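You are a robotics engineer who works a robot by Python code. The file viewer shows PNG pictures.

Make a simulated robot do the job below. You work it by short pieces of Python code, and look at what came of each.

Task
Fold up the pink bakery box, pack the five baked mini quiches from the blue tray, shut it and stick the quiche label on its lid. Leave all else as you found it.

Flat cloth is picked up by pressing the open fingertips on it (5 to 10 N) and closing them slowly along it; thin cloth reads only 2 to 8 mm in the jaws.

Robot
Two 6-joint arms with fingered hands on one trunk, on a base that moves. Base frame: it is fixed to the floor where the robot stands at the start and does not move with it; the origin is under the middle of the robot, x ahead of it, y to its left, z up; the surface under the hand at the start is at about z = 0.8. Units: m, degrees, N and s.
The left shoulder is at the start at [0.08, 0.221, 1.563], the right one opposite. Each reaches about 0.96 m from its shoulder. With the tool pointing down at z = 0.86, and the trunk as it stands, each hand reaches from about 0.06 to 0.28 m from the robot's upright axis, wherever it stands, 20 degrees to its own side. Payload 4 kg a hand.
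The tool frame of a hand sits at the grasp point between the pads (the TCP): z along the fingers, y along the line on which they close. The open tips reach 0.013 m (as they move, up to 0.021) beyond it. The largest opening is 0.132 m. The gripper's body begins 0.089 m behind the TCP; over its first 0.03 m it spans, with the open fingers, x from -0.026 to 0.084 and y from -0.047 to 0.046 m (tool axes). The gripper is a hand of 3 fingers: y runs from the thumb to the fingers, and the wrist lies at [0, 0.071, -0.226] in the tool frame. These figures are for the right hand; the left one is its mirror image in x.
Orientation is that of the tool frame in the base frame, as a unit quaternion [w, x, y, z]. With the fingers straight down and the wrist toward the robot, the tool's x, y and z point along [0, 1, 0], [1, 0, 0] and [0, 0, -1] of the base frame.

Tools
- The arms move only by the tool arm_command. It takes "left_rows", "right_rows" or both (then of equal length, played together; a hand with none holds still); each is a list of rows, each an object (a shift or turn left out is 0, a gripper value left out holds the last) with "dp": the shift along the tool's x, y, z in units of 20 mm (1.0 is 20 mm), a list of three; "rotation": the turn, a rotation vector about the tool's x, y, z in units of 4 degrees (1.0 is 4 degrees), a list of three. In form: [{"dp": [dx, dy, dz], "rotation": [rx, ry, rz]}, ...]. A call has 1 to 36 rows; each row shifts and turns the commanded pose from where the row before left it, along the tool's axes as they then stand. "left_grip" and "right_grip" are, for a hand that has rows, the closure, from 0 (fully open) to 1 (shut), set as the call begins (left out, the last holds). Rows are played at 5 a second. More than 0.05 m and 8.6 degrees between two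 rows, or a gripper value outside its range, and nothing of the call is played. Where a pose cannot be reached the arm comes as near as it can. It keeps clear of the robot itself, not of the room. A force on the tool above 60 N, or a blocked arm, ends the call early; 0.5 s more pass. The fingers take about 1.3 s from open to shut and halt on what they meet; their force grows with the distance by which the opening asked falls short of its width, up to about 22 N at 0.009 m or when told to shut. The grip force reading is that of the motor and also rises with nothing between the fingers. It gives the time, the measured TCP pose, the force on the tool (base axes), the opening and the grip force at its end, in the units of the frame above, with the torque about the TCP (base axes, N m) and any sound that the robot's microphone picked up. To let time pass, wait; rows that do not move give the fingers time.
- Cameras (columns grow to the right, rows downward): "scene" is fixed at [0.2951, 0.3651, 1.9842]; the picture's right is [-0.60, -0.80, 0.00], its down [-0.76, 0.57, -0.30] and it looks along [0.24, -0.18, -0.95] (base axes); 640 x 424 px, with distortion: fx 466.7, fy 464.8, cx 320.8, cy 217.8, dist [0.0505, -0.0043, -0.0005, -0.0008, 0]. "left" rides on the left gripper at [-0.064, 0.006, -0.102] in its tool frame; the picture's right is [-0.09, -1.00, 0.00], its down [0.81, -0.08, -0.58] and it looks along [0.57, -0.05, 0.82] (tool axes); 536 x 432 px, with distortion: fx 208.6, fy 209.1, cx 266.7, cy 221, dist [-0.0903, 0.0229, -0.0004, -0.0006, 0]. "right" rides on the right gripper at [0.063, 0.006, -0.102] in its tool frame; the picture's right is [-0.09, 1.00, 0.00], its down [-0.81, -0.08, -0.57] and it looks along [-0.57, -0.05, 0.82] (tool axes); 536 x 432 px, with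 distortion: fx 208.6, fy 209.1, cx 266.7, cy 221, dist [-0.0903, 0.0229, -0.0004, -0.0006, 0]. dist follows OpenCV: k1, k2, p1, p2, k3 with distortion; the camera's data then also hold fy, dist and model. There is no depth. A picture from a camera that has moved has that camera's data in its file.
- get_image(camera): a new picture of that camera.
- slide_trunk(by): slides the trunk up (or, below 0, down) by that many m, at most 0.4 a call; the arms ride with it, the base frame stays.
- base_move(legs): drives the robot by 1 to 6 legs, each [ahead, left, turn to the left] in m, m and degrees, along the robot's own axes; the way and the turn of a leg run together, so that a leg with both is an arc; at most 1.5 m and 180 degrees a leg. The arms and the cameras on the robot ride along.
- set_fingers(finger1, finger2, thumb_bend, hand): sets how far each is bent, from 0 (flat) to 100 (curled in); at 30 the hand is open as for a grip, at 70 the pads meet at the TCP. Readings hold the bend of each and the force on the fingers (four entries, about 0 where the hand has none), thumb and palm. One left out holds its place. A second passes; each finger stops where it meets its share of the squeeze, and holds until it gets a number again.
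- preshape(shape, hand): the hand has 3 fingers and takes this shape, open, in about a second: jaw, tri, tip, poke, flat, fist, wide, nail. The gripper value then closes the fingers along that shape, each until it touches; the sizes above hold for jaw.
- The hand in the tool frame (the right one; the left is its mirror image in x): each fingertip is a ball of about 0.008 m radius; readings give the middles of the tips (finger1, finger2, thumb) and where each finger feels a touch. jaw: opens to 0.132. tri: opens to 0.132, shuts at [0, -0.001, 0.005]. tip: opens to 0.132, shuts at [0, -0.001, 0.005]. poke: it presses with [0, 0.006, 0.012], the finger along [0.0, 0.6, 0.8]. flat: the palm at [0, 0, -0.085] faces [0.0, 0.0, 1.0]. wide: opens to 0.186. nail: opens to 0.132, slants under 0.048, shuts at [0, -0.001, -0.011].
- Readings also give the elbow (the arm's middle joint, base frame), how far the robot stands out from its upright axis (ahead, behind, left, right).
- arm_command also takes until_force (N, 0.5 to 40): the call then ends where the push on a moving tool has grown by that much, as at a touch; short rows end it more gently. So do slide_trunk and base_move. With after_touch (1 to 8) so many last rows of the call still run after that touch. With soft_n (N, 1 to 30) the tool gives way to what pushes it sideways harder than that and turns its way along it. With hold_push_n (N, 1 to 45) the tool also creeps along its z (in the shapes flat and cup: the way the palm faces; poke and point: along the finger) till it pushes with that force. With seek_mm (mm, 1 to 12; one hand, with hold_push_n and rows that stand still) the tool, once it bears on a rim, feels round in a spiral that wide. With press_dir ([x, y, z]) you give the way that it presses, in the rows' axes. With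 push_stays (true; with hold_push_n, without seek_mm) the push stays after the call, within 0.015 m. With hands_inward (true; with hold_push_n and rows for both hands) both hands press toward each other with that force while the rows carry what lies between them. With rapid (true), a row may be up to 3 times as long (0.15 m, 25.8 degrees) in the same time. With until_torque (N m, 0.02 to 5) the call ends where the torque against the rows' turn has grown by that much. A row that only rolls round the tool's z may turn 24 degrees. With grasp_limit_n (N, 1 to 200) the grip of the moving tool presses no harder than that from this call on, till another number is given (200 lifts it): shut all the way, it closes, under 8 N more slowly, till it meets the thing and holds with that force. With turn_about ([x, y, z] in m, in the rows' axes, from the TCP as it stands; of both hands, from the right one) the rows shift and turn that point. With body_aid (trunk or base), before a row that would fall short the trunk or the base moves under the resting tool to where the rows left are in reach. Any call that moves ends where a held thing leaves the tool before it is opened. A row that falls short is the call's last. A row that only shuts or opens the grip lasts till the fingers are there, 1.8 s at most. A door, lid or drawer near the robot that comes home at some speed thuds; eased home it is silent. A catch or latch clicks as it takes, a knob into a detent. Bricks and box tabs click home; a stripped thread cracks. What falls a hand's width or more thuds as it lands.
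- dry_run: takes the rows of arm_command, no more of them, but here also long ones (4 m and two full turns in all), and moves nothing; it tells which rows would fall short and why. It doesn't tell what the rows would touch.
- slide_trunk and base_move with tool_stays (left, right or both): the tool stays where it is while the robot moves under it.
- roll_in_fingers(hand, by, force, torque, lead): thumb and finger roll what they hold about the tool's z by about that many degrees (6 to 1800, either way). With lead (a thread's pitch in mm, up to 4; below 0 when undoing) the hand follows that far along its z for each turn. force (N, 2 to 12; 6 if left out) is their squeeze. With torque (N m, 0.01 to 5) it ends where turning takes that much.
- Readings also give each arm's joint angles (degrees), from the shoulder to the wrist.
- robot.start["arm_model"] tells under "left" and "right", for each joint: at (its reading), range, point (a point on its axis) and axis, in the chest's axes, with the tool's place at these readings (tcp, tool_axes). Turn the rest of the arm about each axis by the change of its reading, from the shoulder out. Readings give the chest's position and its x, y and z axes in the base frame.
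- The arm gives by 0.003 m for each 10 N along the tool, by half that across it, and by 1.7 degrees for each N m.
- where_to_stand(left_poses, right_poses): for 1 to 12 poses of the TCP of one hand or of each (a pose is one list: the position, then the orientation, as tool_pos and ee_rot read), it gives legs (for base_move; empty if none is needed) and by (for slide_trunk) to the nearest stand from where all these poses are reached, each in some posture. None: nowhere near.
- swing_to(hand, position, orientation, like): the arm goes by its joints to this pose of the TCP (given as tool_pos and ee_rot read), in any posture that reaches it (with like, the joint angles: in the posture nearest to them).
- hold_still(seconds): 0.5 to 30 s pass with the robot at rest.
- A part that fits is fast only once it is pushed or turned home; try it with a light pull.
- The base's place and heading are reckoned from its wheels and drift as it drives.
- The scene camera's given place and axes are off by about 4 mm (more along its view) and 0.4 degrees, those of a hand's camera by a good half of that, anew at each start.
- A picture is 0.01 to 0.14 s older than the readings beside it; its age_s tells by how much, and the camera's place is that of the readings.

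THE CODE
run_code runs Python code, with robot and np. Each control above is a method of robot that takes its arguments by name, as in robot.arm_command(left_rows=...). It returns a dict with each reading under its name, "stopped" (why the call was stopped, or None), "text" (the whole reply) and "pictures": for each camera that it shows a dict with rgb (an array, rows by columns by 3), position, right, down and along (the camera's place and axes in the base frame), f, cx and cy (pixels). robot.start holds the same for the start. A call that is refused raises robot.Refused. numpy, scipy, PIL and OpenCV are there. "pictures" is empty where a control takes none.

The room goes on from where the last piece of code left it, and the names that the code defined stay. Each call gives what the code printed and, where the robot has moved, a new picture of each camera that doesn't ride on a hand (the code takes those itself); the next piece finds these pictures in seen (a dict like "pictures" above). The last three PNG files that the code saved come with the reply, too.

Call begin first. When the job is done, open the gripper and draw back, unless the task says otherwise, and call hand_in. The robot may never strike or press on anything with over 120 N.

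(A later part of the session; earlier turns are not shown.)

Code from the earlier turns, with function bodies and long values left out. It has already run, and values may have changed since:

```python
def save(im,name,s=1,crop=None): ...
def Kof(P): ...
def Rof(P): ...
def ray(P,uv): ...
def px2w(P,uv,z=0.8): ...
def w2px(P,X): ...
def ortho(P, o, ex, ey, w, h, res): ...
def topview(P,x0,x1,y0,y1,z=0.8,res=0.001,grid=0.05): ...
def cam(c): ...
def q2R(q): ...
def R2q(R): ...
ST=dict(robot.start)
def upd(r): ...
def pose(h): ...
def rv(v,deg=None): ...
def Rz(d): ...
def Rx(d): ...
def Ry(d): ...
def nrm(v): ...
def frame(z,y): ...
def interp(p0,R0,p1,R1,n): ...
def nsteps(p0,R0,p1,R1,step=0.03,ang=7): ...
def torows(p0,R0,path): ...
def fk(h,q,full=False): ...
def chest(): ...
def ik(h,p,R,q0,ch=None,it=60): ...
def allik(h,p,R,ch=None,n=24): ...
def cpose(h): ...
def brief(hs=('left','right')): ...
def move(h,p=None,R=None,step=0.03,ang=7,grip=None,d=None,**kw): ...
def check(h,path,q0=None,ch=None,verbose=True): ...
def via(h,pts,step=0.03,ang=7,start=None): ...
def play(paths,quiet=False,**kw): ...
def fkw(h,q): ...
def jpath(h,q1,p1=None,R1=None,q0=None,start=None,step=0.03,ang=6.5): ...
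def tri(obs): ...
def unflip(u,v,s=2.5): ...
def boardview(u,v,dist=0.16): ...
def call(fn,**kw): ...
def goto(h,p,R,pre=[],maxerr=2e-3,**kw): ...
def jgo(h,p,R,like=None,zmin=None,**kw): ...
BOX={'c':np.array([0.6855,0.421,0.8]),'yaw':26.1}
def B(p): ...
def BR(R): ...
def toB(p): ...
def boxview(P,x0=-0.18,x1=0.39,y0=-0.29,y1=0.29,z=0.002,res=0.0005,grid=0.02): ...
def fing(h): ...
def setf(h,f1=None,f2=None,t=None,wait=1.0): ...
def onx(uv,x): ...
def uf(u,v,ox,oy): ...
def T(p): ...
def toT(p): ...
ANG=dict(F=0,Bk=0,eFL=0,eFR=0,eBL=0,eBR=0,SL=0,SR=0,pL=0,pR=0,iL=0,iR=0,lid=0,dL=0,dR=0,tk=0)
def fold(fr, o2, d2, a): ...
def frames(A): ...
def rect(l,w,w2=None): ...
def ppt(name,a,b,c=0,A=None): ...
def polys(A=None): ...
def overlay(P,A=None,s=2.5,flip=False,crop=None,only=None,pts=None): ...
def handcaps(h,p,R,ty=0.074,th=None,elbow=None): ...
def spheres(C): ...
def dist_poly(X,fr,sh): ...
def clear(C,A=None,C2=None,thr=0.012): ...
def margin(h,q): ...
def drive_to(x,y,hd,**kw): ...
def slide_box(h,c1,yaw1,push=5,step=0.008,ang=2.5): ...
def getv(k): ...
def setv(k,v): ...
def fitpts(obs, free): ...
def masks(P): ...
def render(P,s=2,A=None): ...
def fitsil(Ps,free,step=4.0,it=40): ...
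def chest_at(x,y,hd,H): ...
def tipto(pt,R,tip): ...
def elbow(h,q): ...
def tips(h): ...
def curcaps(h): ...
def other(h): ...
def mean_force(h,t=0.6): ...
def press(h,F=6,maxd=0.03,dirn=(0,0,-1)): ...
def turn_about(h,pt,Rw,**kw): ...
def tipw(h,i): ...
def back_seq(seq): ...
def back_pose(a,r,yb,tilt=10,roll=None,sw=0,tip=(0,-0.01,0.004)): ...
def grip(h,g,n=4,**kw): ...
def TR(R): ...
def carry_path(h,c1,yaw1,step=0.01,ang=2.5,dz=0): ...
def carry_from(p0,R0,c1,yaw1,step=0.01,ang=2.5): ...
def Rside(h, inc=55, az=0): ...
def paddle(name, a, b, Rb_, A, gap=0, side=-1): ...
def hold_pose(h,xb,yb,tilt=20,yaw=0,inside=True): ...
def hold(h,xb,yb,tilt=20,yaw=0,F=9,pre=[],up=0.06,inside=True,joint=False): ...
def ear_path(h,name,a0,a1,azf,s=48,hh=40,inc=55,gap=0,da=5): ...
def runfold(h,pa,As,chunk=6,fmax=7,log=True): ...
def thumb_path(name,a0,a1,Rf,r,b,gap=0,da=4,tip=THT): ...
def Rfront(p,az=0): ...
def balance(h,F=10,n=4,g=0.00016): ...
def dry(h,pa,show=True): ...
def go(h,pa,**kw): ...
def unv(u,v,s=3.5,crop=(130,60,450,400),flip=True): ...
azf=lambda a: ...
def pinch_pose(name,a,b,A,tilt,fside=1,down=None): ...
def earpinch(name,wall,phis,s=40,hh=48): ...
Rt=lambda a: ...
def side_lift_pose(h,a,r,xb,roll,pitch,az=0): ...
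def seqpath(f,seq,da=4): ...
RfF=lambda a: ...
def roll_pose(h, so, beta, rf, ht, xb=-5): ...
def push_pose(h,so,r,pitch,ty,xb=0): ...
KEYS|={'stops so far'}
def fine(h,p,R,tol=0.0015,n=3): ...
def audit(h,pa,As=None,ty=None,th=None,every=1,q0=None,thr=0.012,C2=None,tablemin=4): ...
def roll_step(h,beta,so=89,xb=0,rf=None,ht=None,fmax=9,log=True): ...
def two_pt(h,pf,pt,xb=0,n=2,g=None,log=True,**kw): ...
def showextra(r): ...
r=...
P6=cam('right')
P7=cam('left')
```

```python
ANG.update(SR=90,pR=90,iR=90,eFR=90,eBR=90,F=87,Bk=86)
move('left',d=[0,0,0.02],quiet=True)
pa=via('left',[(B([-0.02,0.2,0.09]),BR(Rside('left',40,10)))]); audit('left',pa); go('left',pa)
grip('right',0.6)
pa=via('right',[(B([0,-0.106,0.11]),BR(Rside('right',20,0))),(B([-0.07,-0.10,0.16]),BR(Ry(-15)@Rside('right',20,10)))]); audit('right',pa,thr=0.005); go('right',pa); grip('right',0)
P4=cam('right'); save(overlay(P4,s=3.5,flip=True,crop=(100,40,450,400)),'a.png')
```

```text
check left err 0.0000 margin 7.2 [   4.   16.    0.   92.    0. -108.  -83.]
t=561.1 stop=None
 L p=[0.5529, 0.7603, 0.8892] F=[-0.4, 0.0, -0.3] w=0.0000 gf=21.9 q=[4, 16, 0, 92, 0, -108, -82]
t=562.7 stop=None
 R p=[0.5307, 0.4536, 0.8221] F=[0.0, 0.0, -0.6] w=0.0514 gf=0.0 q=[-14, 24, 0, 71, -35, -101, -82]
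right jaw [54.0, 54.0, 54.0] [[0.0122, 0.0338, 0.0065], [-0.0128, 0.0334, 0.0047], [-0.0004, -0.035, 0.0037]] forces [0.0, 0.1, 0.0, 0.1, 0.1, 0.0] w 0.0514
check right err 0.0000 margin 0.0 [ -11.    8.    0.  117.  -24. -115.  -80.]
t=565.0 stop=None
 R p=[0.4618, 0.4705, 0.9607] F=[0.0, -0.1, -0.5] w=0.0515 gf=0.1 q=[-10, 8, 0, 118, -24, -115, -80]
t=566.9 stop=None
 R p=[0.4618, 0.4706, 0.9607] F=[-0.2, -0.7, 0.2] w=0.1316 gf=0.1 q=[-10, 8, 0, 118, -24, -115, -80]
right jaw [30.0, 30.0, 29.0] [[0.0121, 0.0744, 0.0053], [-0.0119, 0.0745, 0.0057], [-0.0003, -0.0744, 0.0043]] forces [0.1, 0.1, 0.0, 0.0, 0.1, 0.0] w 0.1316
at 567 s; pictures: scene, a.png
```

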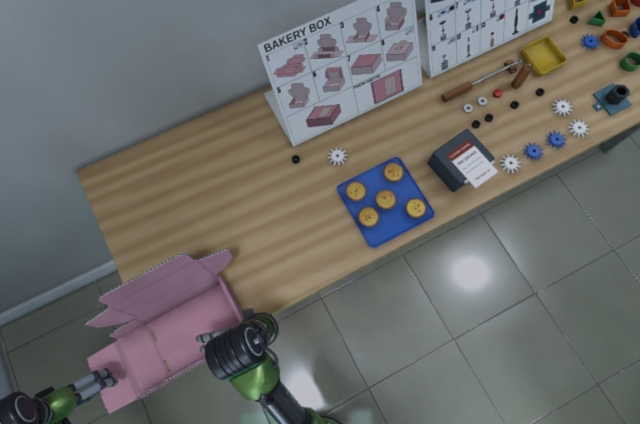

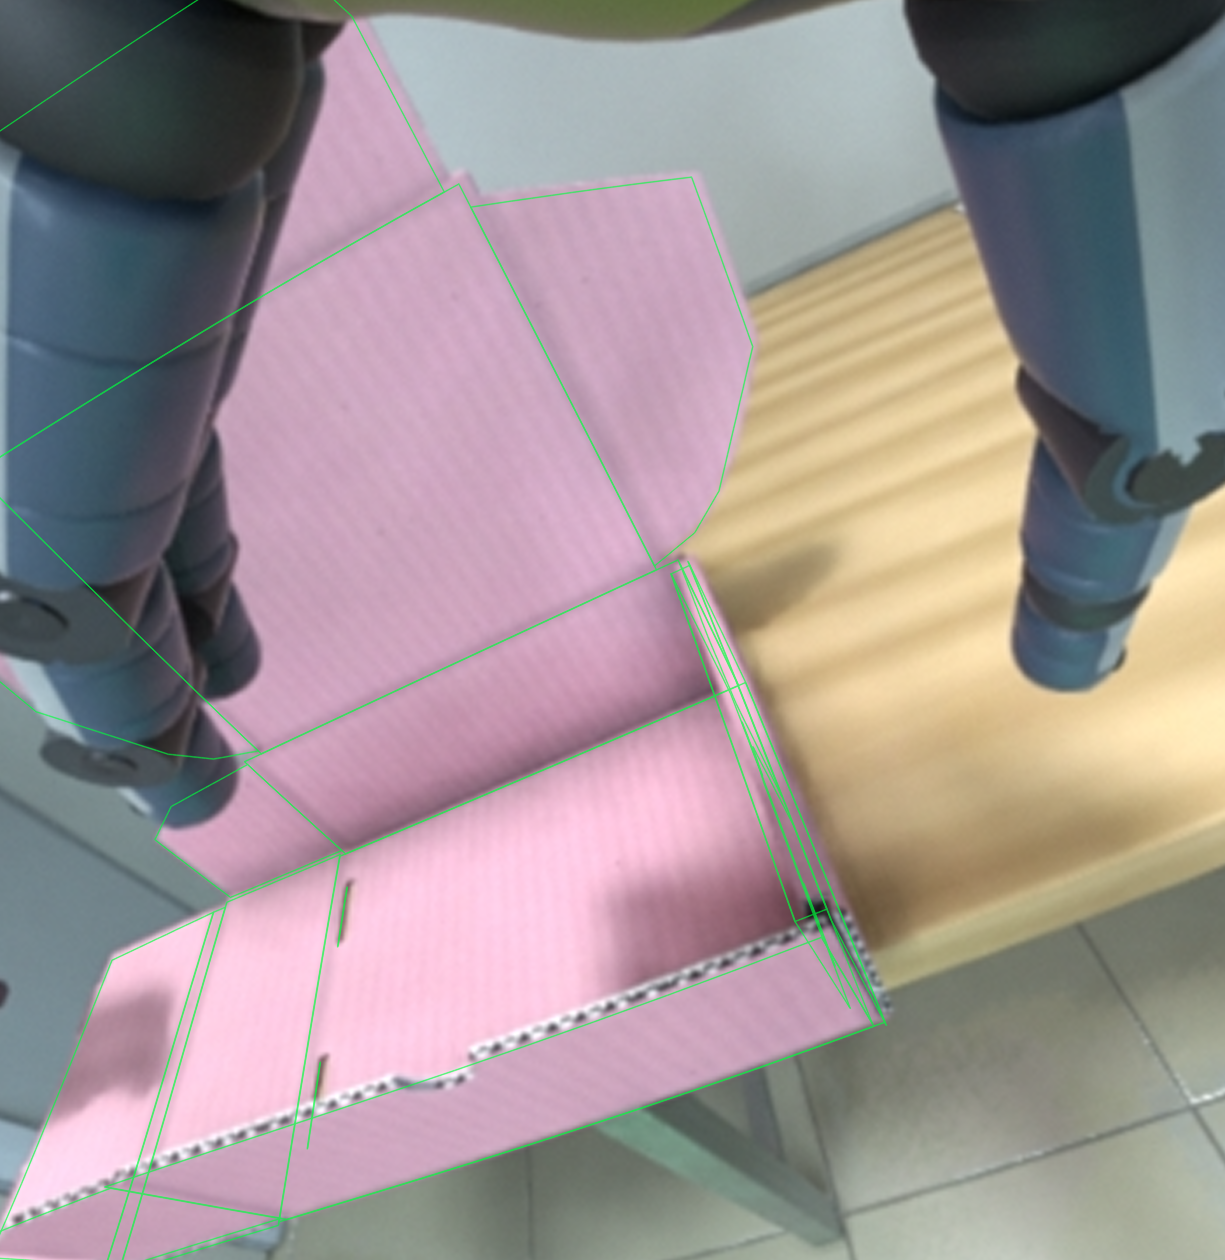

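```python
BOX['c']=B([0.0015,-0.0005,0]); ANG['F']=88
r=call('slide_trunk',by=0.04,tool_stays='both')
grip('right',1.0,n=8)
hp=(B([0.005,-0.014,0.024]),BR(Rside('right',28,0)))
pa=via('right',[(hp[0]+[0,0,0.09],hp[1]),hp]); audit('right',pa); go('right',pa); press('right',18)
azB=lambda a: np.interp(a,[0,40,122],[-5,0,35])
paB,AsB=ear_path('left','eBL',0,122,azB,s=50,hh=30,inc=50)
pB=paddle('eBL',50,30,Rside('left',50,-5),ANG,gap=14)
pa0=via('left',[(pB[0]+Rz(BOX['yaw'])@[0,0.08,0.03],pB[1]),pB,paB[0]])
audit('left',pa0+paB,[ANG]*len(pa0)+AsB,every=2); print(dry('left',pa0+paB))
```

```text
t=570.6 stop=None
 L p=[0.5523, 0.7603, 0.8899] F=[-0.2, -0.2, 0.2] w=0.0000 gf=21.8 q=[4, 15, 0, 87, 0, -102, -82]
 R p=[0.4616, 0.4715, 0.9593] F=[-0.7, 0.0, 0.4] w=0.1316 gf=0.0 q=[-10, 5, 0, 114, -22, -109, -77]
 base [-0.0418, 0.6878, -8.4] chest [-0.037, 0.6873, 1.4291]
t=576.9 stop=None
 R p=[0.4621, 0.472, 0.9606] F=[-0.6, -0.4, 0.9] w=0.0000 gf=22.0 q=[-10, 5, 0, 114, -22, -110, -77]
right jaw [72.0, 72.0, 71.0] [[0.0126, 0.003, 0.004], [-0.0129, 0.0026, 0.0036], [0.0002, -0.0004, 0.0017]] forces [0.0, 0.1, 0.1, 0.1, 0.1, 0.0] w 0.0
check right err 0.0000 margin 5.8 [-14.  26.   0.  61. -12. -90. -77.]
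   7 {'base': ('thtip', 10)}
t=579.6 stop=None
 R p=[0.5457, 0.5475, 0.8262] F=[-0.5, 0.6, -0.1] w=0.0000 gf=21.6 q=[-14, 25, 0, 64, -12, -92, -78]
  !! stopped in row 7 (right hand): the force on the tool changed by as much as was asked; the commanded pose now lies on the row's line, as far along as the tool got
t=588.9 stop=None
 R p=[0.5478, 0.5469, 0.8127] F=[-4.0, 0.9, 18.9] w=0.0000 gf=22.1 q=[-14, 26, 0, 60, -12, -88, -77]
 B: [ 0.005  -0.0139  0.0127] [0.0, 0.0, 0.1, 0.1, 0.0, 0.1]
check left err 1.3328 margin 0.0 [ -30.  124.    0.    2.  164. -115. -172.]
   8 {'eBL': ('f2b', -3)}
   10 {'eBL': ('f2b', -2)}
   12 {'eBL': ('f2b', -1)}
   14 {'eBL': ('f2tip', 0)}
   32 {'eFL': ('cam', 8), 'eBL': ('f2tip', 0)}
   34 {'eFL': ('cam', 6), 'eBL': ('f2tip', 0)}
DRY: left hand would fall short: row 5, 6, 7, 8 (row 5: the arm is stretched; short by 0.021 m and 2.0 degrees; another posture of the arm reaches the last pose; with body_aid the robot looks for a place from which the rows are in reach)
False
at 591 s; pictures: scene
```

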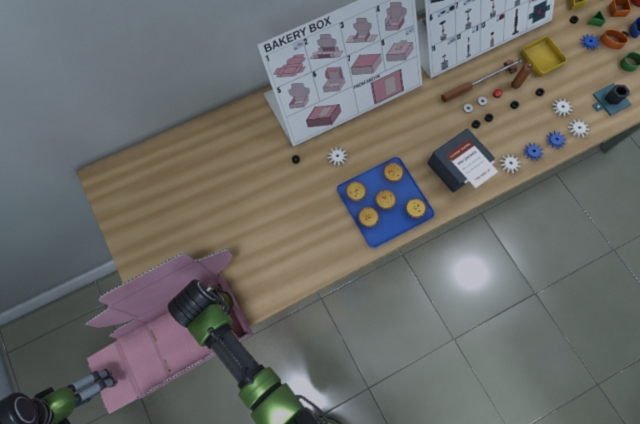

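```python
r=call('slide_trunk',by=-0.06,tool_stays='both')
azB=lambda a: np.interp(a,[0,40,122],[0,5,25])
paB,AsB=ear_path('left','eBL',0,122,azB,s=52,hh=32,inc=50)
pB=paddle('eBL',52,32,Rside('left',50,0),ANG,gap=14)
pa0=via('left',[(pB[0]+Rz(BOX['yaw'])@[0,0.05,0.03],pB[1]),pB,paB[0]])
audit('left',pa0+paB,[ANG]*len(pa0)+AsB,every=2); print(dry('left',pa0+paB))
```

```text
t=594.5 stop=None
 L p=[0.5537, 0.7607, 0.8908] F=[0.3, -0.4, 0.4] w=0.0000 gf=21.6 q=[3, 17, 0, 94, 0, -111, -82]
 R p=[0.5479, 0.5468, 0.8127] F=[-1.3, 0.7, 15.9] w=0.0000 gf=21.7 q=[-14, 25, 0, 72, -12, -98, -79]
 base [-0.0417, 0.6878, -8.4] chest [-0.0382, 0.6874, 1.3706]
check left err 0.0002 margin 8.0 [ -6.  17.   0.  82.   9. -93. -57.]
   6 {'eBL': ('f2b', 10)}
   8 {'eBL': ('f2b', -4)}
   10 {'eBL': ('f2b', -2)}
   12 {'eBL': ('f2b', -1)}
   14 {'eBL': ('f2tip', 0)}
   32 {'eFL': ('cam', 10), 'eBL': ('f1tip', 0)}
   33 {'eFL': ('cam', 9), 'eBL': ('f1tip', 0)}
True
at 595 s; pictures: scene
```

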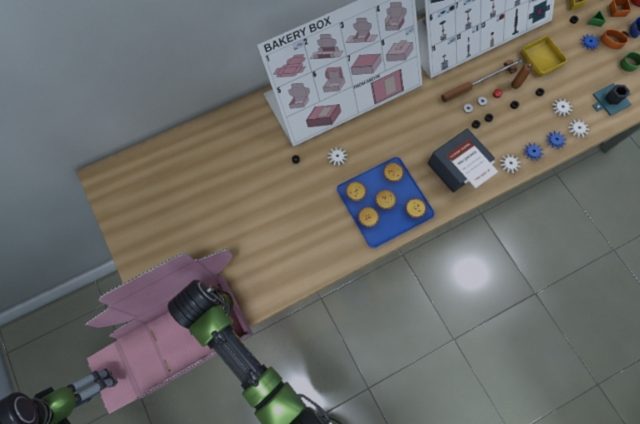

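```python
go('left',pa0[:-1]); fine('left',*pB); P1=cam('left'); save(overlay(P1,s=2),'a.png')
ok=runfold('left',paB,AsB,chunk=3,fmax=4)
P2=cam('left'); save(overlay(P2,s=2),'b.png')
```

```text
t=599.5 stop=None
 L p=[0.6799, 0.7074, 0.8336] F=[-0.3, -0.7, 0.3] w=0.0000 gf=22.2 q=[3, 46, 0, 34, 10, -80, -94]
 fine err [-0.2  0.6 -1. ]
{'eBL': 10} F [0.7, -0.1, 0.8] ff [0.8, 0.0, 0.0, 0.0, 0.0, 0.0] err [-0.7 -0.3 -0.2] hold [0.0, 0.0, 0.0, 0.0, 0.0, 0.0]
{'eBL': 24} F [1.8, -0.3, -0.1] ff [1.2, 0.0, 0.0, 0.0, 0.0, 0.1] err [ 0.4 -1.2 -0.6] hold [0.0, 0.0, 0.1, 0.1, 0.1, 0.1]
{'eBL': 39} F [1.8, 0.4, 0.8] ff [0.9, 0.0, 0.0, 0.0, 0.1, 0.0] err [-0.7  1.1 -1.2] hold [0.1, 0.0, 0.0, 0.0, 0.0, 0.0]
{'eBL': 54} F [1.3, 0.4, -0.4] ff [1.0, 0.1, 0.0, 0.0, 0.1, 0.0] err [-0.6 -0.5  0.6] hold [0.1, 0.1, 0.1, 0.0, 0.0, 0.0]
{'eBL': 68} F [0.8, 1.1, -0.2] ff [1.0, 0.1, 0.1, 0.0, 0.0, 0.0] err [ 0.5  1.2 -1.5] hold [0.0, 0.1, 0.1, 0.1, 0.0, 0.0]
{'eBL': 83} F [0.5, 1.1, -0.4] ff [1.0, 0.1, 0.0, 0.1, 0.0, 0.0] err [-1.2 -1.6  0.7] hold [0.0, 0.0, 0.1, 0.0, 0.0, 0.0]
{'eBL': 98} F [-0.4, 0.5, 0.6] ff [0.8, 0.0, 0.0, 0.1, 0.0, 0.0] err [-0.2  2.  -0.1] hold [0.0, 0.1, 0.0, 0.0, 0.0, 0.1]
{'eBL': 112} F [-0.4, -0.6, 0.8] ff [0.6, 0.0, 0.1, 0.0, 0.0, 0.1] err [-0.7 -3.3  1.1] hold [0.0, 0.1, 0.0, 0.0, 0.0, 0.0]
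{'eBL': 122} F [0.2, 2.4, 0.3] ff [0.0, 1.0, 0.0, 0.1, 0.1, 0.0] err [ 1.1  2.5 -1.1] hold [0.1, 0.1, 0.0, 0.0, 0.0, 0.1]
at 614 s; pictures: scene, a.png, b.png
```

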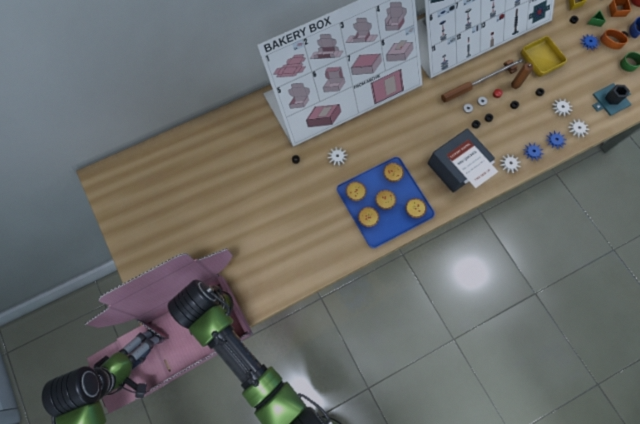

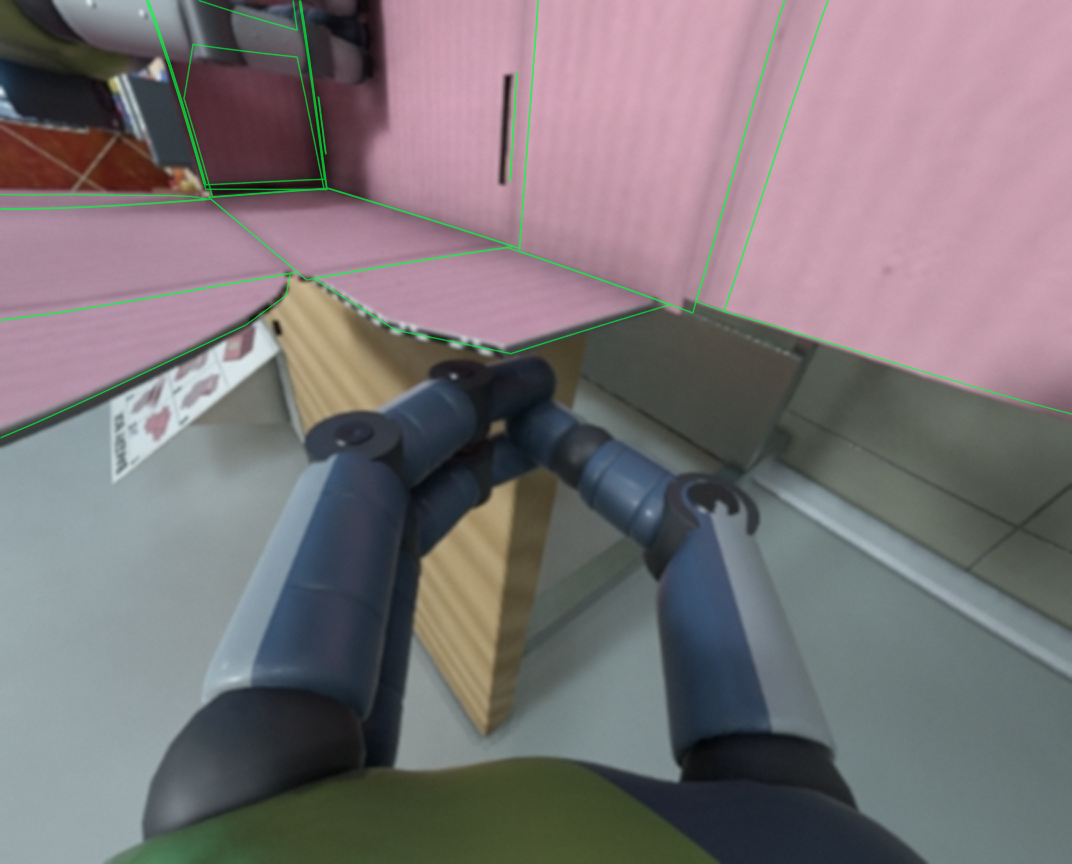

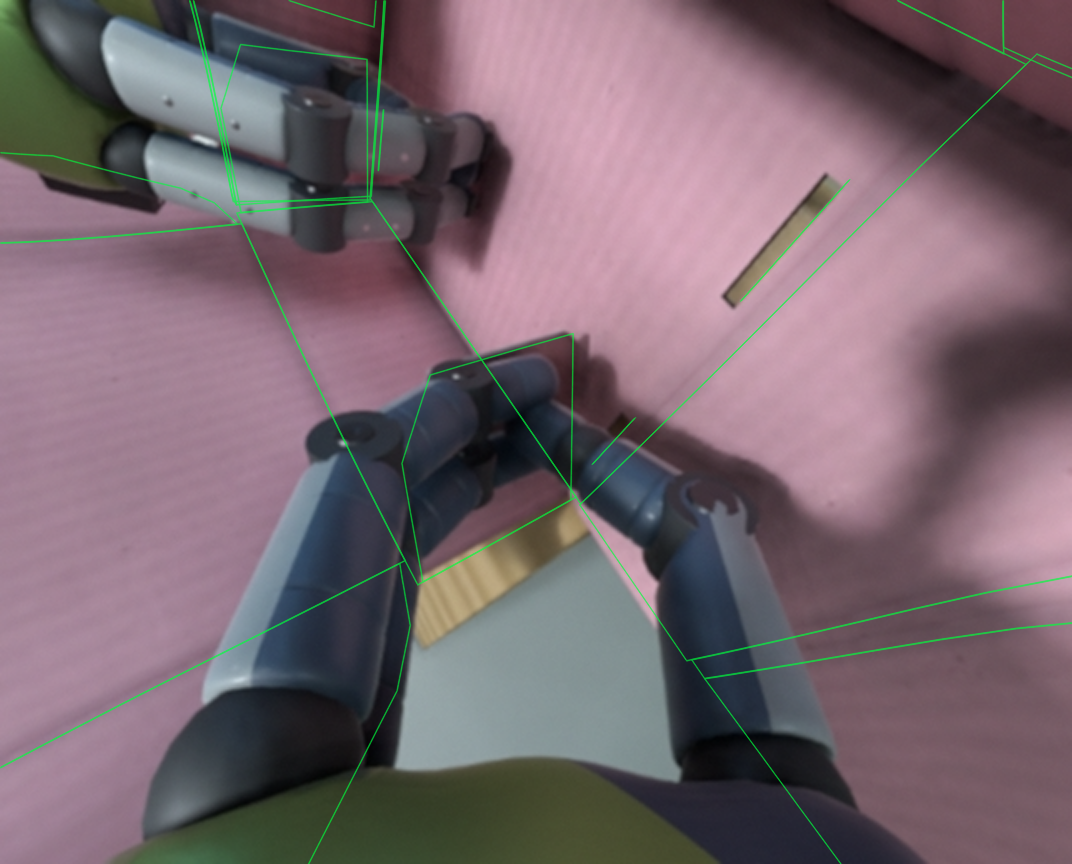

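```python
pb,Ab=ear_path('left','eBL',122,72,azB,s=52,hh=32,inc=50); play({'left':pb},quiet=True); ANG['eBL']=87
azF=lambda a: np.interp(a,[0,122],[25,3])
paF,AsF=ear_path('left','eFL',0,121,azF,s=50,hh=30,inc=50)
pF=paddle('eFL',50,30,Rside('left',50,25),ANG,gap=14)
p,R=pose('left')
pa0=via('left',[(p+Rz(BOX['yaw'])@[0,0.08,0.05],None),(pF[0]+Rz(BOX['yaw'])@[-0.005,0.06,0.055],pF[1]),pF])
audit('left',pa0+paF,[ANG]*len(pa0)+AsF,every=2); print(dry('left',pa0+paF))
go('left',pa0); fine('left',*pF); P1=cam('left'); save(overlay(P1,s=2),'a.png')
ok=runfold('left',paF,AsF,chunk=2,fmax=3.5)
P2=cam('left'); save(overlay(P2,s=2),'b.png')
```

```text
check left err 0.0001 margin 5.5 [ -4.  17.   0.  81.  10. -97. -80.]
   14 {'eFL': ('f1tip', 0)}
   30 {'eFL': ('f2tip', 0)}
   32 {'eFL': ('f2tip', 0), 'eBL': ('f1tip', 10)}
   34 {'eFL': ('f2tip', 0), 'eBL': ('f1tip', 5)}
   36 {'eFL': ('f2tip', 0), 'eBL': ('f1b', 6)}
   38 {'eFL': ('f2tip', 0), 'eBL': ('f1b', 11)}
True
t=623.7 stop=None
 L p=[0.4505, 0.7271, 0.8299] F=[-0.6, -0.2, 0.0] w=0.0000 gf=21.7 q=[1, -6, 0, 109, 9, -98, -63]
 fine err [-0.1  1.4  0.2]
{'eFL': 5} F [-1.5, 0.1, -0.2] ff [0.0, 0.6, 0.0, 0.0, 0.0, 0.0] err [2.5 1.8 0.4] hold [0.1, 0.0, 0.0, 0.1, 0.0, 0.1]
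{'eFL': 15} F [-1.0, -0.5, 0.1] ff [0.1, 0.9, 0.1, 0.0, 0.1, 0.1] err [-0.9 -0.9 -1.4] hold [0.0, 0.0, 0.0, 0.1, 0.1, 0.0]
{'eFL': 24} F [-1.1, -0.2, -0.3] ff [0.0, 1.2, 0.0, 0.0, 0.0, 0.0] err [1.3 0.4 0.8] hold [0.0, 0.0, 0.1, 0.0, 0.0, 0.0]
{'eFL': 34} F [-1.1, 1.2, 0.0] ff [0.0, 1.2, 0.1, 0.0, 0.0, 0.1] err [-0.3  0.8 -0. ] hold [0.0, 0.0, 0.1, 0.0, 0.0, 0.1]
{'eFL': 44} F [0.3, 1.4, 0.3] ff [0.0, 1.1, 0.0, 0.1, 0.1, 0.1] err [-0.7 -0.6 -0.2] hold [0.1, 0.0, 0.0, 0.0, 0.0, 0.1]
{'eFL': 53} F [-0.6, 0.9, -1.2] ff [0.0, 1.0, 0.0, 0.0, 0.1, 0.0] err [1.3 0.4 1.7] hold [0.0, 0.0, 0.0, 0.0, 0.1, 0.0]
{'eFL': 63} F [-0.5, 0.7, -0.2] ff [0.0, 1.0, 0.1, 0.1, 0.0, 0.1] err [-1.1 -1.8  0.2] hold [0.0, 0.0, 0.1, 0.0, 0.1, 0.1]
{'eFL': 73} F [0.1, 0.2, 0.1] ff [0.1, 0.7, 0.0, 0.0, 0.1, 0.0] err [ 1.4  0.5 -2.6] hold [0.0, 0.0, 0.0, 0.0, 0.1, 0.0]
{'eFL': 82} F [-0.8, 0.9, -0.2] ff [1.0, 0.0, 0.0, 0.0, 0.0, 0.1] err [-0.2  0.9  2. ] hold [0.1, 0.1, 0.0, 0.1, 0.1, 0.1]
{'eFL': 92} F [-0.3, 0.9, 0.9] ff [1.0, 0.0, 0.0, 0.1, 0.0, 0.0] err [ 1.2 -0.7  1. ] hold [0.1, 0.0, 0.0, 0.0, 0.0, 0.0]
{'eFL': 102} F [-0.5, 0.6, -0.3] ff [0.9, 0.0, 0.1, 0.0, 0.0, 0.0] err [-0.9 -0.3 -1.8] hold [0.0, 0.1, 0.0, 0.1, 0.0, 0.0]
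{'eFL': 111} F [0.5, 1.3, 0.2] ff [1.0, 0.0, 0.1, 0.0, 0.0, 0.0] err [-1.1 -0.1  0.6] hold [0.0, 0.0, 0.0, 0.0, 0.0, 0.0]
{'eFL': 121} F [0.6, 0.6, 0.9] ff [0.9, 0.0, 0.0, 0.1, 0.0, 0.0] err [ 1.2  0.3 -1.8] hold [0.0, 0.1, 0.1, 0.0, 0.0, 0.1]
at 640 s; pictures: scene, a.png, b.png
```

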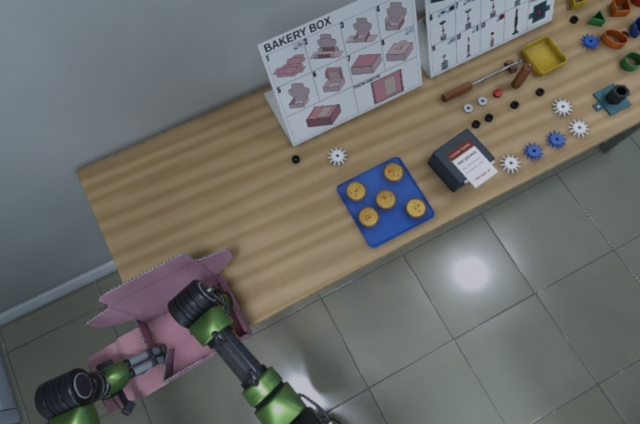

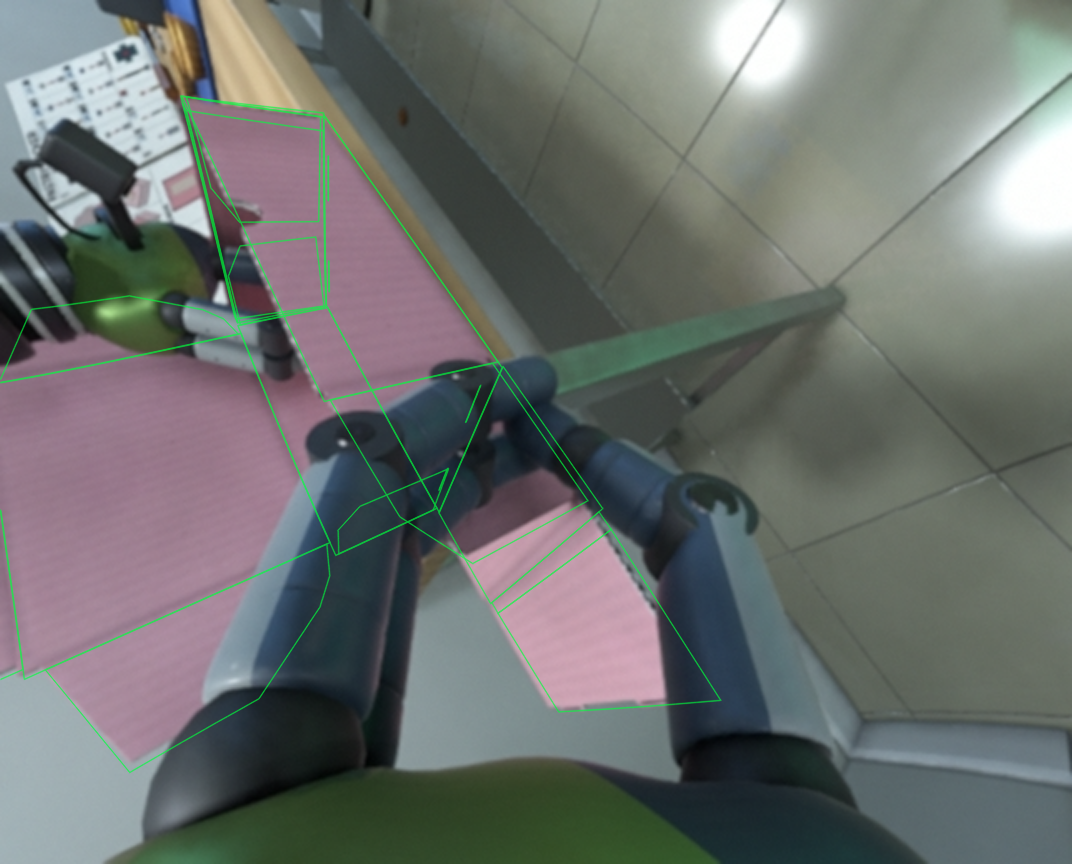

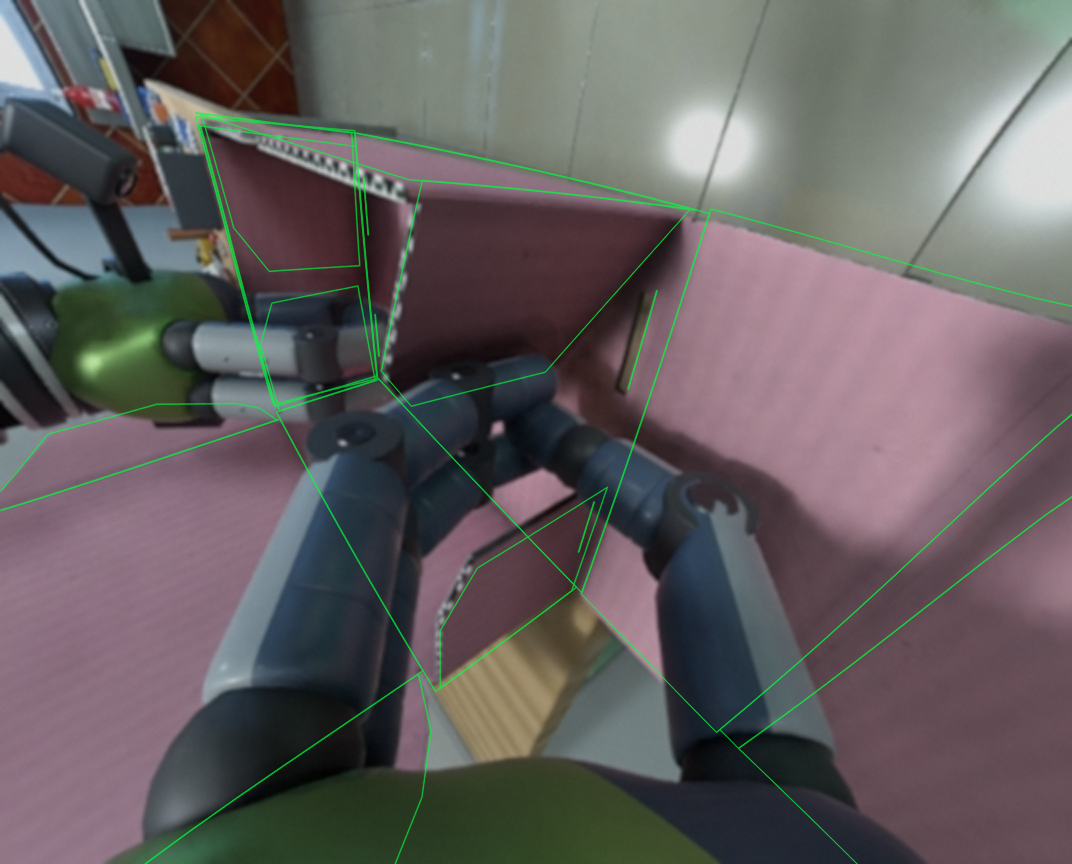

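```python
pb,Ab=ear_path('left','eFL',121,72,azF,s=50,hh=30,inc=50); play({'left':pb},quiet=True); ANG['eFL']=88; ANG['eBL']=91
move('left',d=Rz(BOX['yaw'])@[0,0.12,0.04],quiet=True); setf('left',25,25,70)
RfS=lambda a: Rside('left',np.interp(a,[0,90],[58,78]),0)
paS,AsS=thumb_path('SL',-12,89,RfS,128,0)
for A in AsS: A['SL']=max(A['SL'],-3)
pre=(paS[0][0]+Rz(BOX['yaw'])@[0,0.045,0],paS[0][1])
pa0=via('left',[(pre[0]+[0,0,0.07],pre[1]),pre,paS[0]])
audit('left',pa0+paS,[dict(ANG,SL=-3)]*len(pa0)+AsS,every=2); print(dry('left',pa0+paS))
go('left',pa0); P1=cam('left'); save(overlay(P1,s=2),'a.png')
ok=runfold('left',paS[1:],AsS[1:],chunk=4,fmax=4)
P2=cam('left'); save(overlay(P2,s=2),'b.png'); P3=cam('right'); save(overlay(P3,s=2),'c.png')
```

```text
left fingers [25.0, 25.0, 71.0] [[-0.0118, 0.0792, 0.0032], [0.0114, 0.0788, 0.0036], [-0.0001, -0.0087, 0.0041]] forces [0.0, 0.1, 0.0, 0.0, 0.0, 0.0] w 0.0737
check left err 0.0001 margin 10.6 [   8.   22.    0.   78.   39. -102.  -89.]
   4 {'iL': ('thtip', 8)}
   10 {'iL': ('thb', -2)}
   12 {'iL': ('thb', -1)}
   14 {'iL': ('thtip', -1)}
   34 {'iL': ('thtip', 0)}
True
t=650.6 stop=None
 L p=[0.5728, 0.79, 0.7769] F=[-0.4, 0.5, 0.3] w=0.0737 gf=0.0 q=[14, 24, 0, 59, 17, -87, -104]
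{'SL': 4} F [-0.6, 0.3, -0.3] ff [0.0, 0.0, 0.1, 0.1, 0.3, 0.0] err [ 0.6  1.1 -1.9] hold [0.0, 0.0, 0.0, 0.0, 0.1, 0.0]
{'SL': 19} F [-0.4, 1.2, -0.9] ff [0.1, 0.0, 0.0, 0.0, 1.0, 0.0] err [ 0.2 -1.  -0.3] hold [0.0, 0.0, 0.0, 0.0, 0.0, 0.1]
{'SL': 35} F [-0.7, 0.9, -0.8] ff [0.1, 0.0, 0.0, 0.1, 0.7, 0.1] err [-0.8 -0.2  1.8] hold [0.1, 0.0, 0.0, 0.0, 0.1, 0.0]
{'SL': 50} F [-0.2, 1.0, -1.2] ff [0.0, 0.1, 0.1, 0.0, 1.0, 0.1] err [1.1 2.3 0.4] hold [0.0, 0.0, 0.0, 0.0, 0.1, 0.0]
{'SL': 66} F [-0.3, -0.3, -0.1] ff [0.1, 0.1, 0.0, 0.0, 1.0, 0.0] err [-1.2  0.9  0.7] hold [0.1, 0.0, 0.0, 0.0, 0.1, 0.0]
{'SL': 81} F [0.6, 0.8, -0.3] ff [0.0, 0.1, 0.0, 0.0, 1.0, 0.0] err [ 0.  -1.4 -0.1] hold [0.0, 0.0, 0.1, 0.1, 0.0, 0.0]
{'SL': 89} F [-0.3, 0.6, 0.8] ff [0.0, 0.0, 0.0, 0.1, 0.9, 0.0] err [ 0.8  0.1 -0.9] hold [0.0, 0.1, 0.0, 0.0, 0.0, 0.0]
at 660 s; pictures: scene, a.png, b.png, c.png
```

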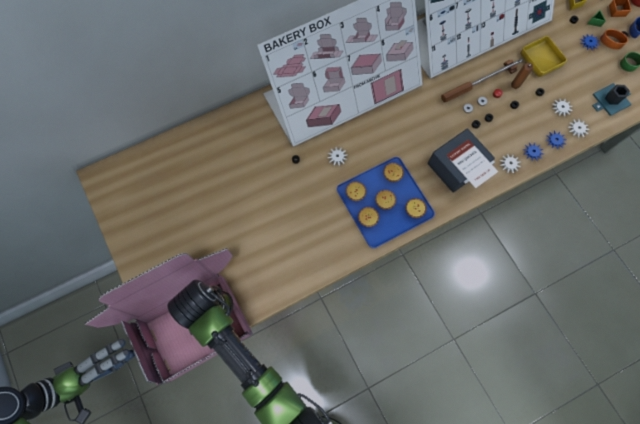

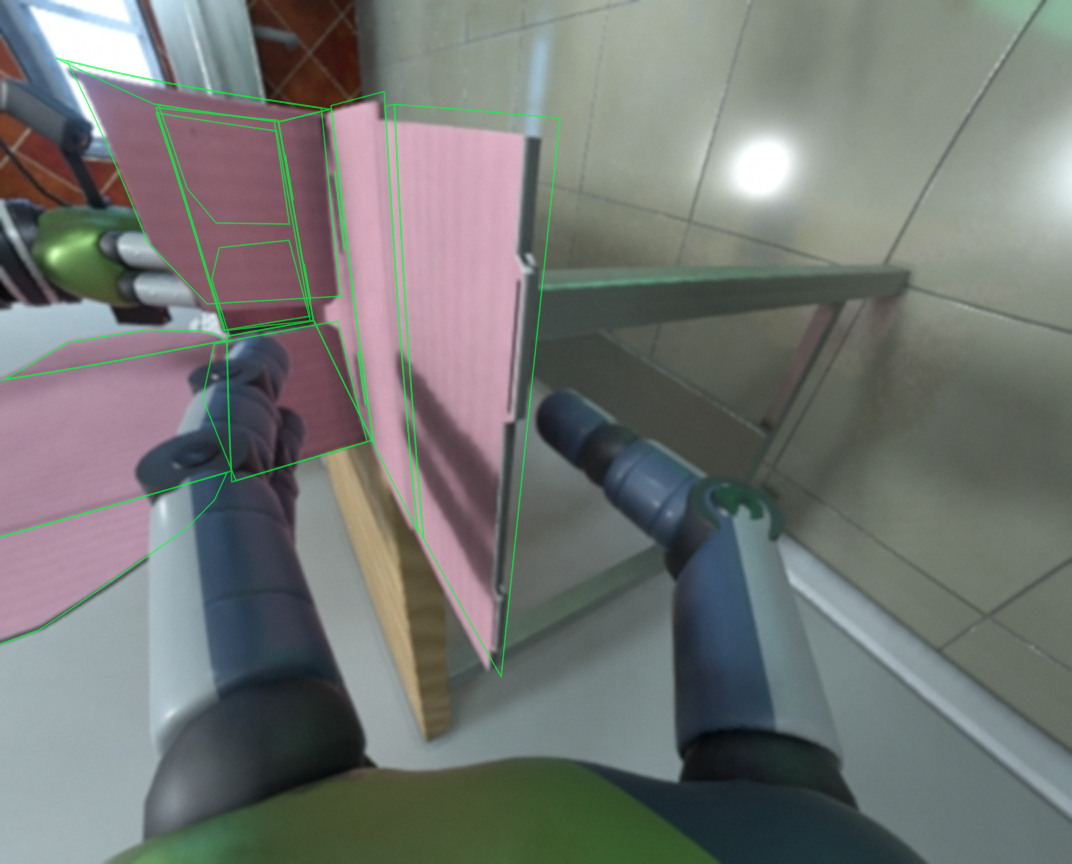

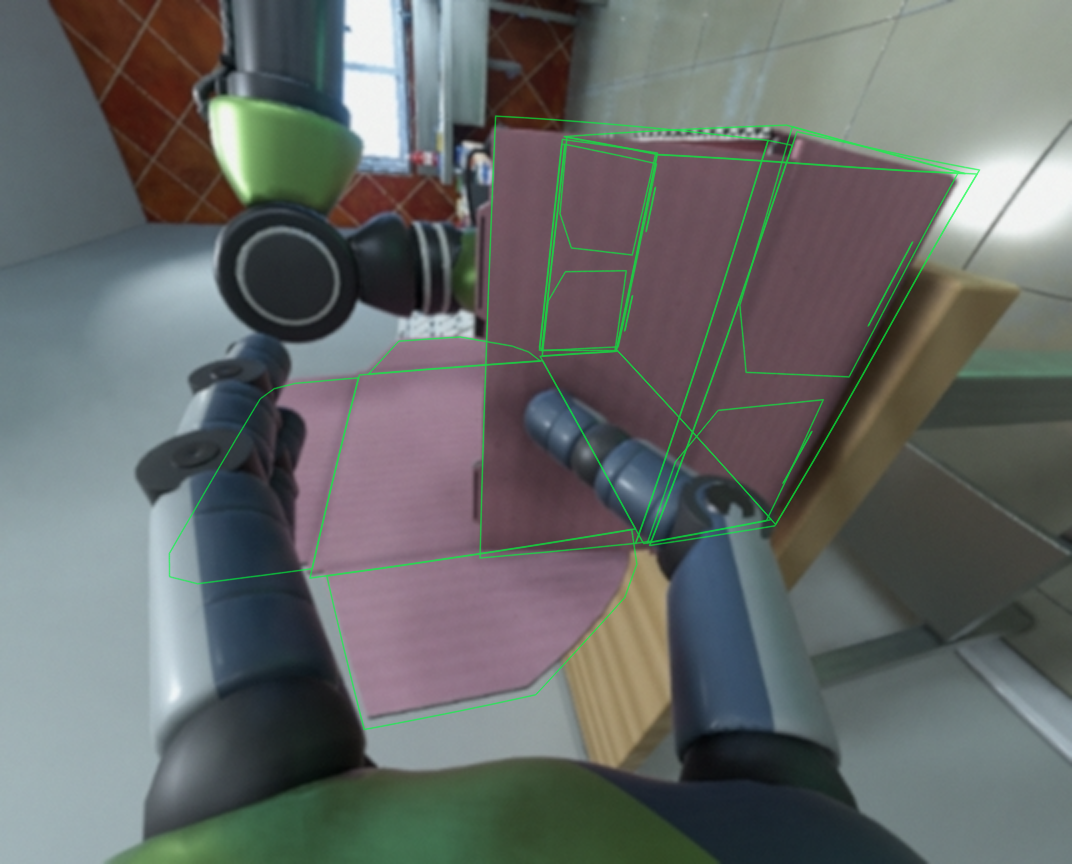

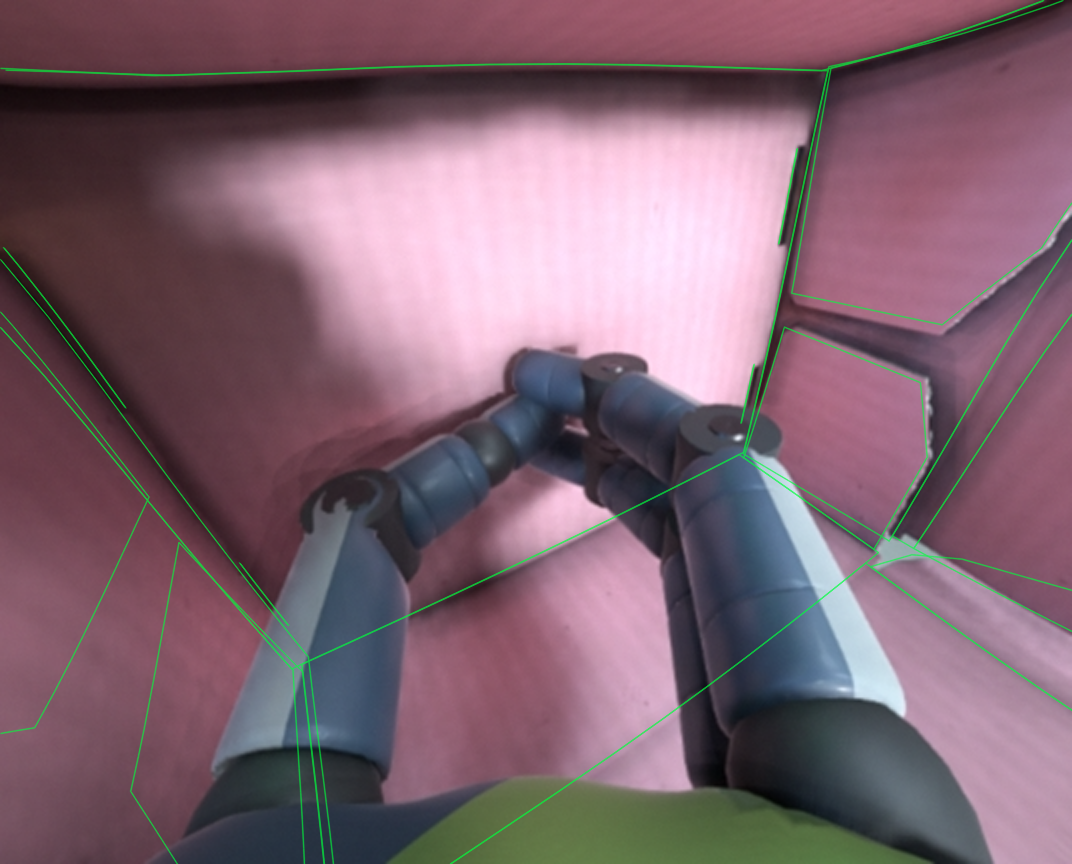

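```python
pb,Ab=thumb_path('SL',89,45,RfS,128,0); play({'left':pb},quiet=True); ANG['SL']=56
move('left',d=Rz(BOX['yaw'])@[0,0.045,0],quiet=True); grip('left',0.6,grasp_limit_n=14)
seq=[(47,115,20,0.0345),(56,115,17,0.0345),(75,115,10,0.0345),(89,115,3,0.0345)]
pa,As=seqpath(lambda *s:push_pose('left',*s),seq)
pre=(pa[0][0]+Rz(BOX['yaw'])@[0,0.035,0.0],pa[0][1])
pa0=via('left',[pre,pa[0]])
audit('left',pa0+pa,[ANG]*len(pa0)+As,every=2); print(dry('left',pa0+pa))
go('left',pa0); fine('left',*pa[0]); ok=runfold('left',pa[1:],As[1:],chunk=4,fmax=5)
if ok:
  for beta in list(range(0,141,10)):
    if not roll_step('left',beta,so=90,ht=np.interp(beta,[0,100,140],[46,42,32]),rf=np.interp(beta,[0,60,110,140],[35,48,52,58]),fmax=7): print('HALT'); break
P6=cam('left'); P7=cam('right'); save(overlay(P6,s=2),'a.png'); save(overlay(P7,s=2),'b.png')
```

```text
t=666.1 stop=None
 L p=[0.5763, 0.8077, 0.8935] F=[0.0, 0.7, -0.9] w=0.0535 gf=0.0 q=[19, 25, 0, 71, 28, -104, -103]
left jaw [54.0, 54.0, 54.0] [[-0.0124, 0.0348, 0.0053], [0.0115, 0.034, 0.004], [0.0007, -0.034, 0.0037]] forces [0.0, 0.0, 0.1, 0.0, 0.0, 0.0] w 0.0535
check left err 0.0002 margin 15.1 [  10.   24.    0.   60.   46.  -92. -101.]
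   6 {'iL': ('f1tip', 7)}
   8 {'iL': ('f2tip', 1)}
   12 {'iL': ('f1tip', 1)}
   16 {'eFL': ('thtip', 9), 'SL': ('thtip', 6), 'iL': ('f2tip', 1)}
True
t=667.4 stop=None
 L p=[0.5742, 0.7737, 0.8492] F=[-1.0, -0.2, 0.7] w=0.0538 gf=0.0 q=[16, 24, 0, 65, 29, -96, -104]
 fine err [-0.6 -0.4  0.4]
{'SL': 60} F [0.4, 0.6, -0.2] ff [0.3, 0.2, 0.0, 0.0, 0.1, 0.0] err [ 2.1 -0.2  0.9] hold [0.1, 0.0, 0.0, 0.0, 0.0, 0.0]
{'SL': 75} F [0.0, 0.8, -0.6] ff [0.7, 0.2, 0.1, 0.0, 0.0, 0.1] err [-1.2  2.2 -1.1] hold [0.0, 0.0, 0.0, 0.0, 0.1, 0.1]
{'SL': 89} F [0.1, 1.1, -0.5] ff [0.6, 0.2, 0.0, 0.1, 0.1, 0.0] err [-0.5  0.5 -0.6] hold [0.0, 0.0, 0.0, 0.0, 0.0, 0.1]
0 g 0.59 w 0.0543 F [-0.8, 1.7, -1.3] ff [0.0, 0.0, 0.0, 0.0, 2.0, 0.0] err [-1.2 -0.8 -0.4] hold [-0.2, -0.6, 16.9]
10 g 0.56 w 0.0586 F [0.5, 0.3, 0.7] ff [0.8, 0.1, 0.0, 0.0, 0.0, 0.0] err [ 0.5 -0.7  0.6] hold [-0.8, 0.2, 17.0]
20 g 0.54 w 0.0611 F [0.9, 2.2, 0.7] ff [0.1, 1.5, 0.0, 0.1, 0.0, 0.0] err [-0.9 -0.   2.1] hold [-0.8, -0.5, 16.9]
30 g 0.51 w 0.0639 F [0.4, 1.8, 0.2] ff [1.8, 0.5, 0.0, 0.1, 0.1, 0.0] err [ 1.7 -0.3  1.1] hold [-0.2, -1.2, 16.8]
40 g 0.50 w 0.0661 F [1.1, 2.8, 1.1] ff [2.4, 0.0, 0.0, 0.0, 0.0, 0.0] err [-1.5 -0.3 -1. ] hold [-0.2, -1.0, 16.5]
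50 g 0.49 w 0.0678 F [-0.4, 1.3, 1.9] ff [0.1, 2.5, 0.0, 0.1, 0.0, 0.0] err [ 1.1  1.3 -0.3] hold [-0.2, -0.2, 15.8]
60 g 0.48 w 0.0680 F [1.0, 2.6, 1.6] ff [0.0, 2.3, 0.1, 0.0, 0.1, 0.1] err [-0.7  0.1 -0.1] hold [-0.7, -0.1, 16.6]
70 g 0.49 w 0.0675 F [-1.2, 1.8, 1.6] ff [1.9, 0.3, 0.0, 0.0, 0.0, 0.0] err [-0.2 -2.  -0.2] hold [0.4, 0.8, 16.3]
80 g 0.50 w 0.0664 F [0.8, 0.5, 1.4] ff [0.6, 1.5, 0.1, 0.0, 0.0, 0.0] err [-0.2  0.8  0.1] hold [-1.1, -0.3, 17.1]
90 g 0.52 w 0.0629 F [-0.5, 1.2, 2.1] ff [0.9, 0.8, 0.1, 0.0, 0.0, 0.0] err [-0.5  0.5 -0.5] hold [-1.0, -0.1, 16.0]
100 g 0.54 w 0.0599 F [-0.3, 1.2, 1.8] ff [0.8, 0.7, 0.0, 0.0, 0.0, 0.1] err [-0.6 -1.4  0.3] hold [0.0, 0.2, 17.1]
110 g 0.57 w 0.0575 F [-0.2, 0.7, 1.7] ff [0.9, 0.8, 0.0, 0.0, 0.1, 0.0] err [-0.9  0.8  0.9] hold [0.0, 0.8, 16.1]
120 g 0.59 w 0.0542 F [-0.1, 0.3, 1.8] ff [0.8, 0.7, 0.1, 0.0, 0.0, 0.0] err [ 0.9 -0.1 -1.1] hold [-1.5, 0.6, 16.2]
Traceback (most recent call last):
  File "code84", line 12, in <module>
    if not roll_step('left',beta,so=90,ht=np.interp(beta,[0,100,140],[46,42,32]),rf=np.interp(beta,[0,60,110,140],[35,48,52,58]),fmax=7): print('HALT'); break
           ~~~~~~~~~^^^^^^^^^^^^^^^^^^^^^^^^^^^^^^^^^^^^^^^^^^^^^^^^^^^^^^^^^^^^^^^^^^^^^^^^^^^^^^^^^^^^^^^^^^^^^^^^^^^^^^^^^^^^^^^^^^^^
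  File "code72", line 8, in roll_step
    if ('other' in c and c['other'][2]<4) or ('table' in c and c['table'][1]<4): raise RuntimeError(str(c))
                                                                                 ^^^^^^^^^^^^^^^^^^^^^^^^^^
RuntimeError: {'eFL': ('thtip', 3), 'eBL': ('thtip', 7), 'SL': ('thtip', 0), 'iL': ('f1tip', 0), 'other': ('wrist', 'wrist', -5)}
at 684 s; pictures: scene
```

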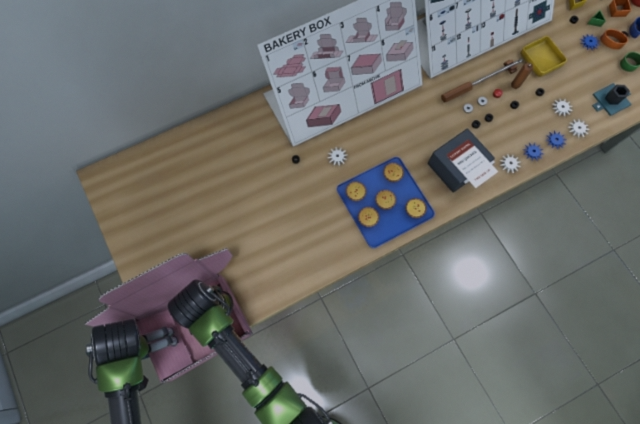

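```python
_hc=handcaps
def handcaps(*a,**k):
    C=_hc(*a,**k); C[12]=(C[12][0],C[12][1],0.057); return C
for pf,pt in [((50,56),(119,31)),((54,45),(119,24)),((60,36),(119,20)),((66,29),(119,17)),((73,24),(119,16))]:
    r=two_pt('left',pf,pt,n=3,grasp_limit_n=200)
    if r['stopped'] or np.linalg.norm(ST['left_wrist_force'])>9: break
ANG.update(pL=81,iL=81)
P6=cam('left'); P7=cam('right'); save(overlay(P6,s=2),'a.png'); save(overlay(P7,s=2),'b.png')
```

```text
g 0.57 w 0.0583 F [-0.4, 0.1, 2.0] ff [1.0, 0.5, 0.0, 0.1, 0.0, 0.0] tips [49. 56.] [122.  31.] hold [0.1, 0.8, 16.6]
g 0.60 w 0.0536 F [0.2, -0.8, 2.9] ff [1.4, 0.9, 0.0, 0.1, 0.0, 0.0] tips [53. 44.] [120.  23.] hold [0.2, 0.5, 16.9]
g 0.66 w 0.0415 F [0.8, -1.8, 1.2] ff [1.4, 1.2, 0.0, 0.0, 1.0, 0.0] tips [61. 35.] [116.  22.] hold [0.0, 0.8, 15.8]
  !! stopped in row 3 (left hand): the held thing left the tool; the commanded pose is now the measured one
g 0.71 w 0.0382 F [-0.5, -1.7, 0.9] ff [0.8, 0.8, 0.0, 0.0, 0.0, 0.0] tips [63. 28.] [119.  18.] hold [0.3, 1.0, 2.6]
at 689 s; pictures: scene, a.png, b.png
```

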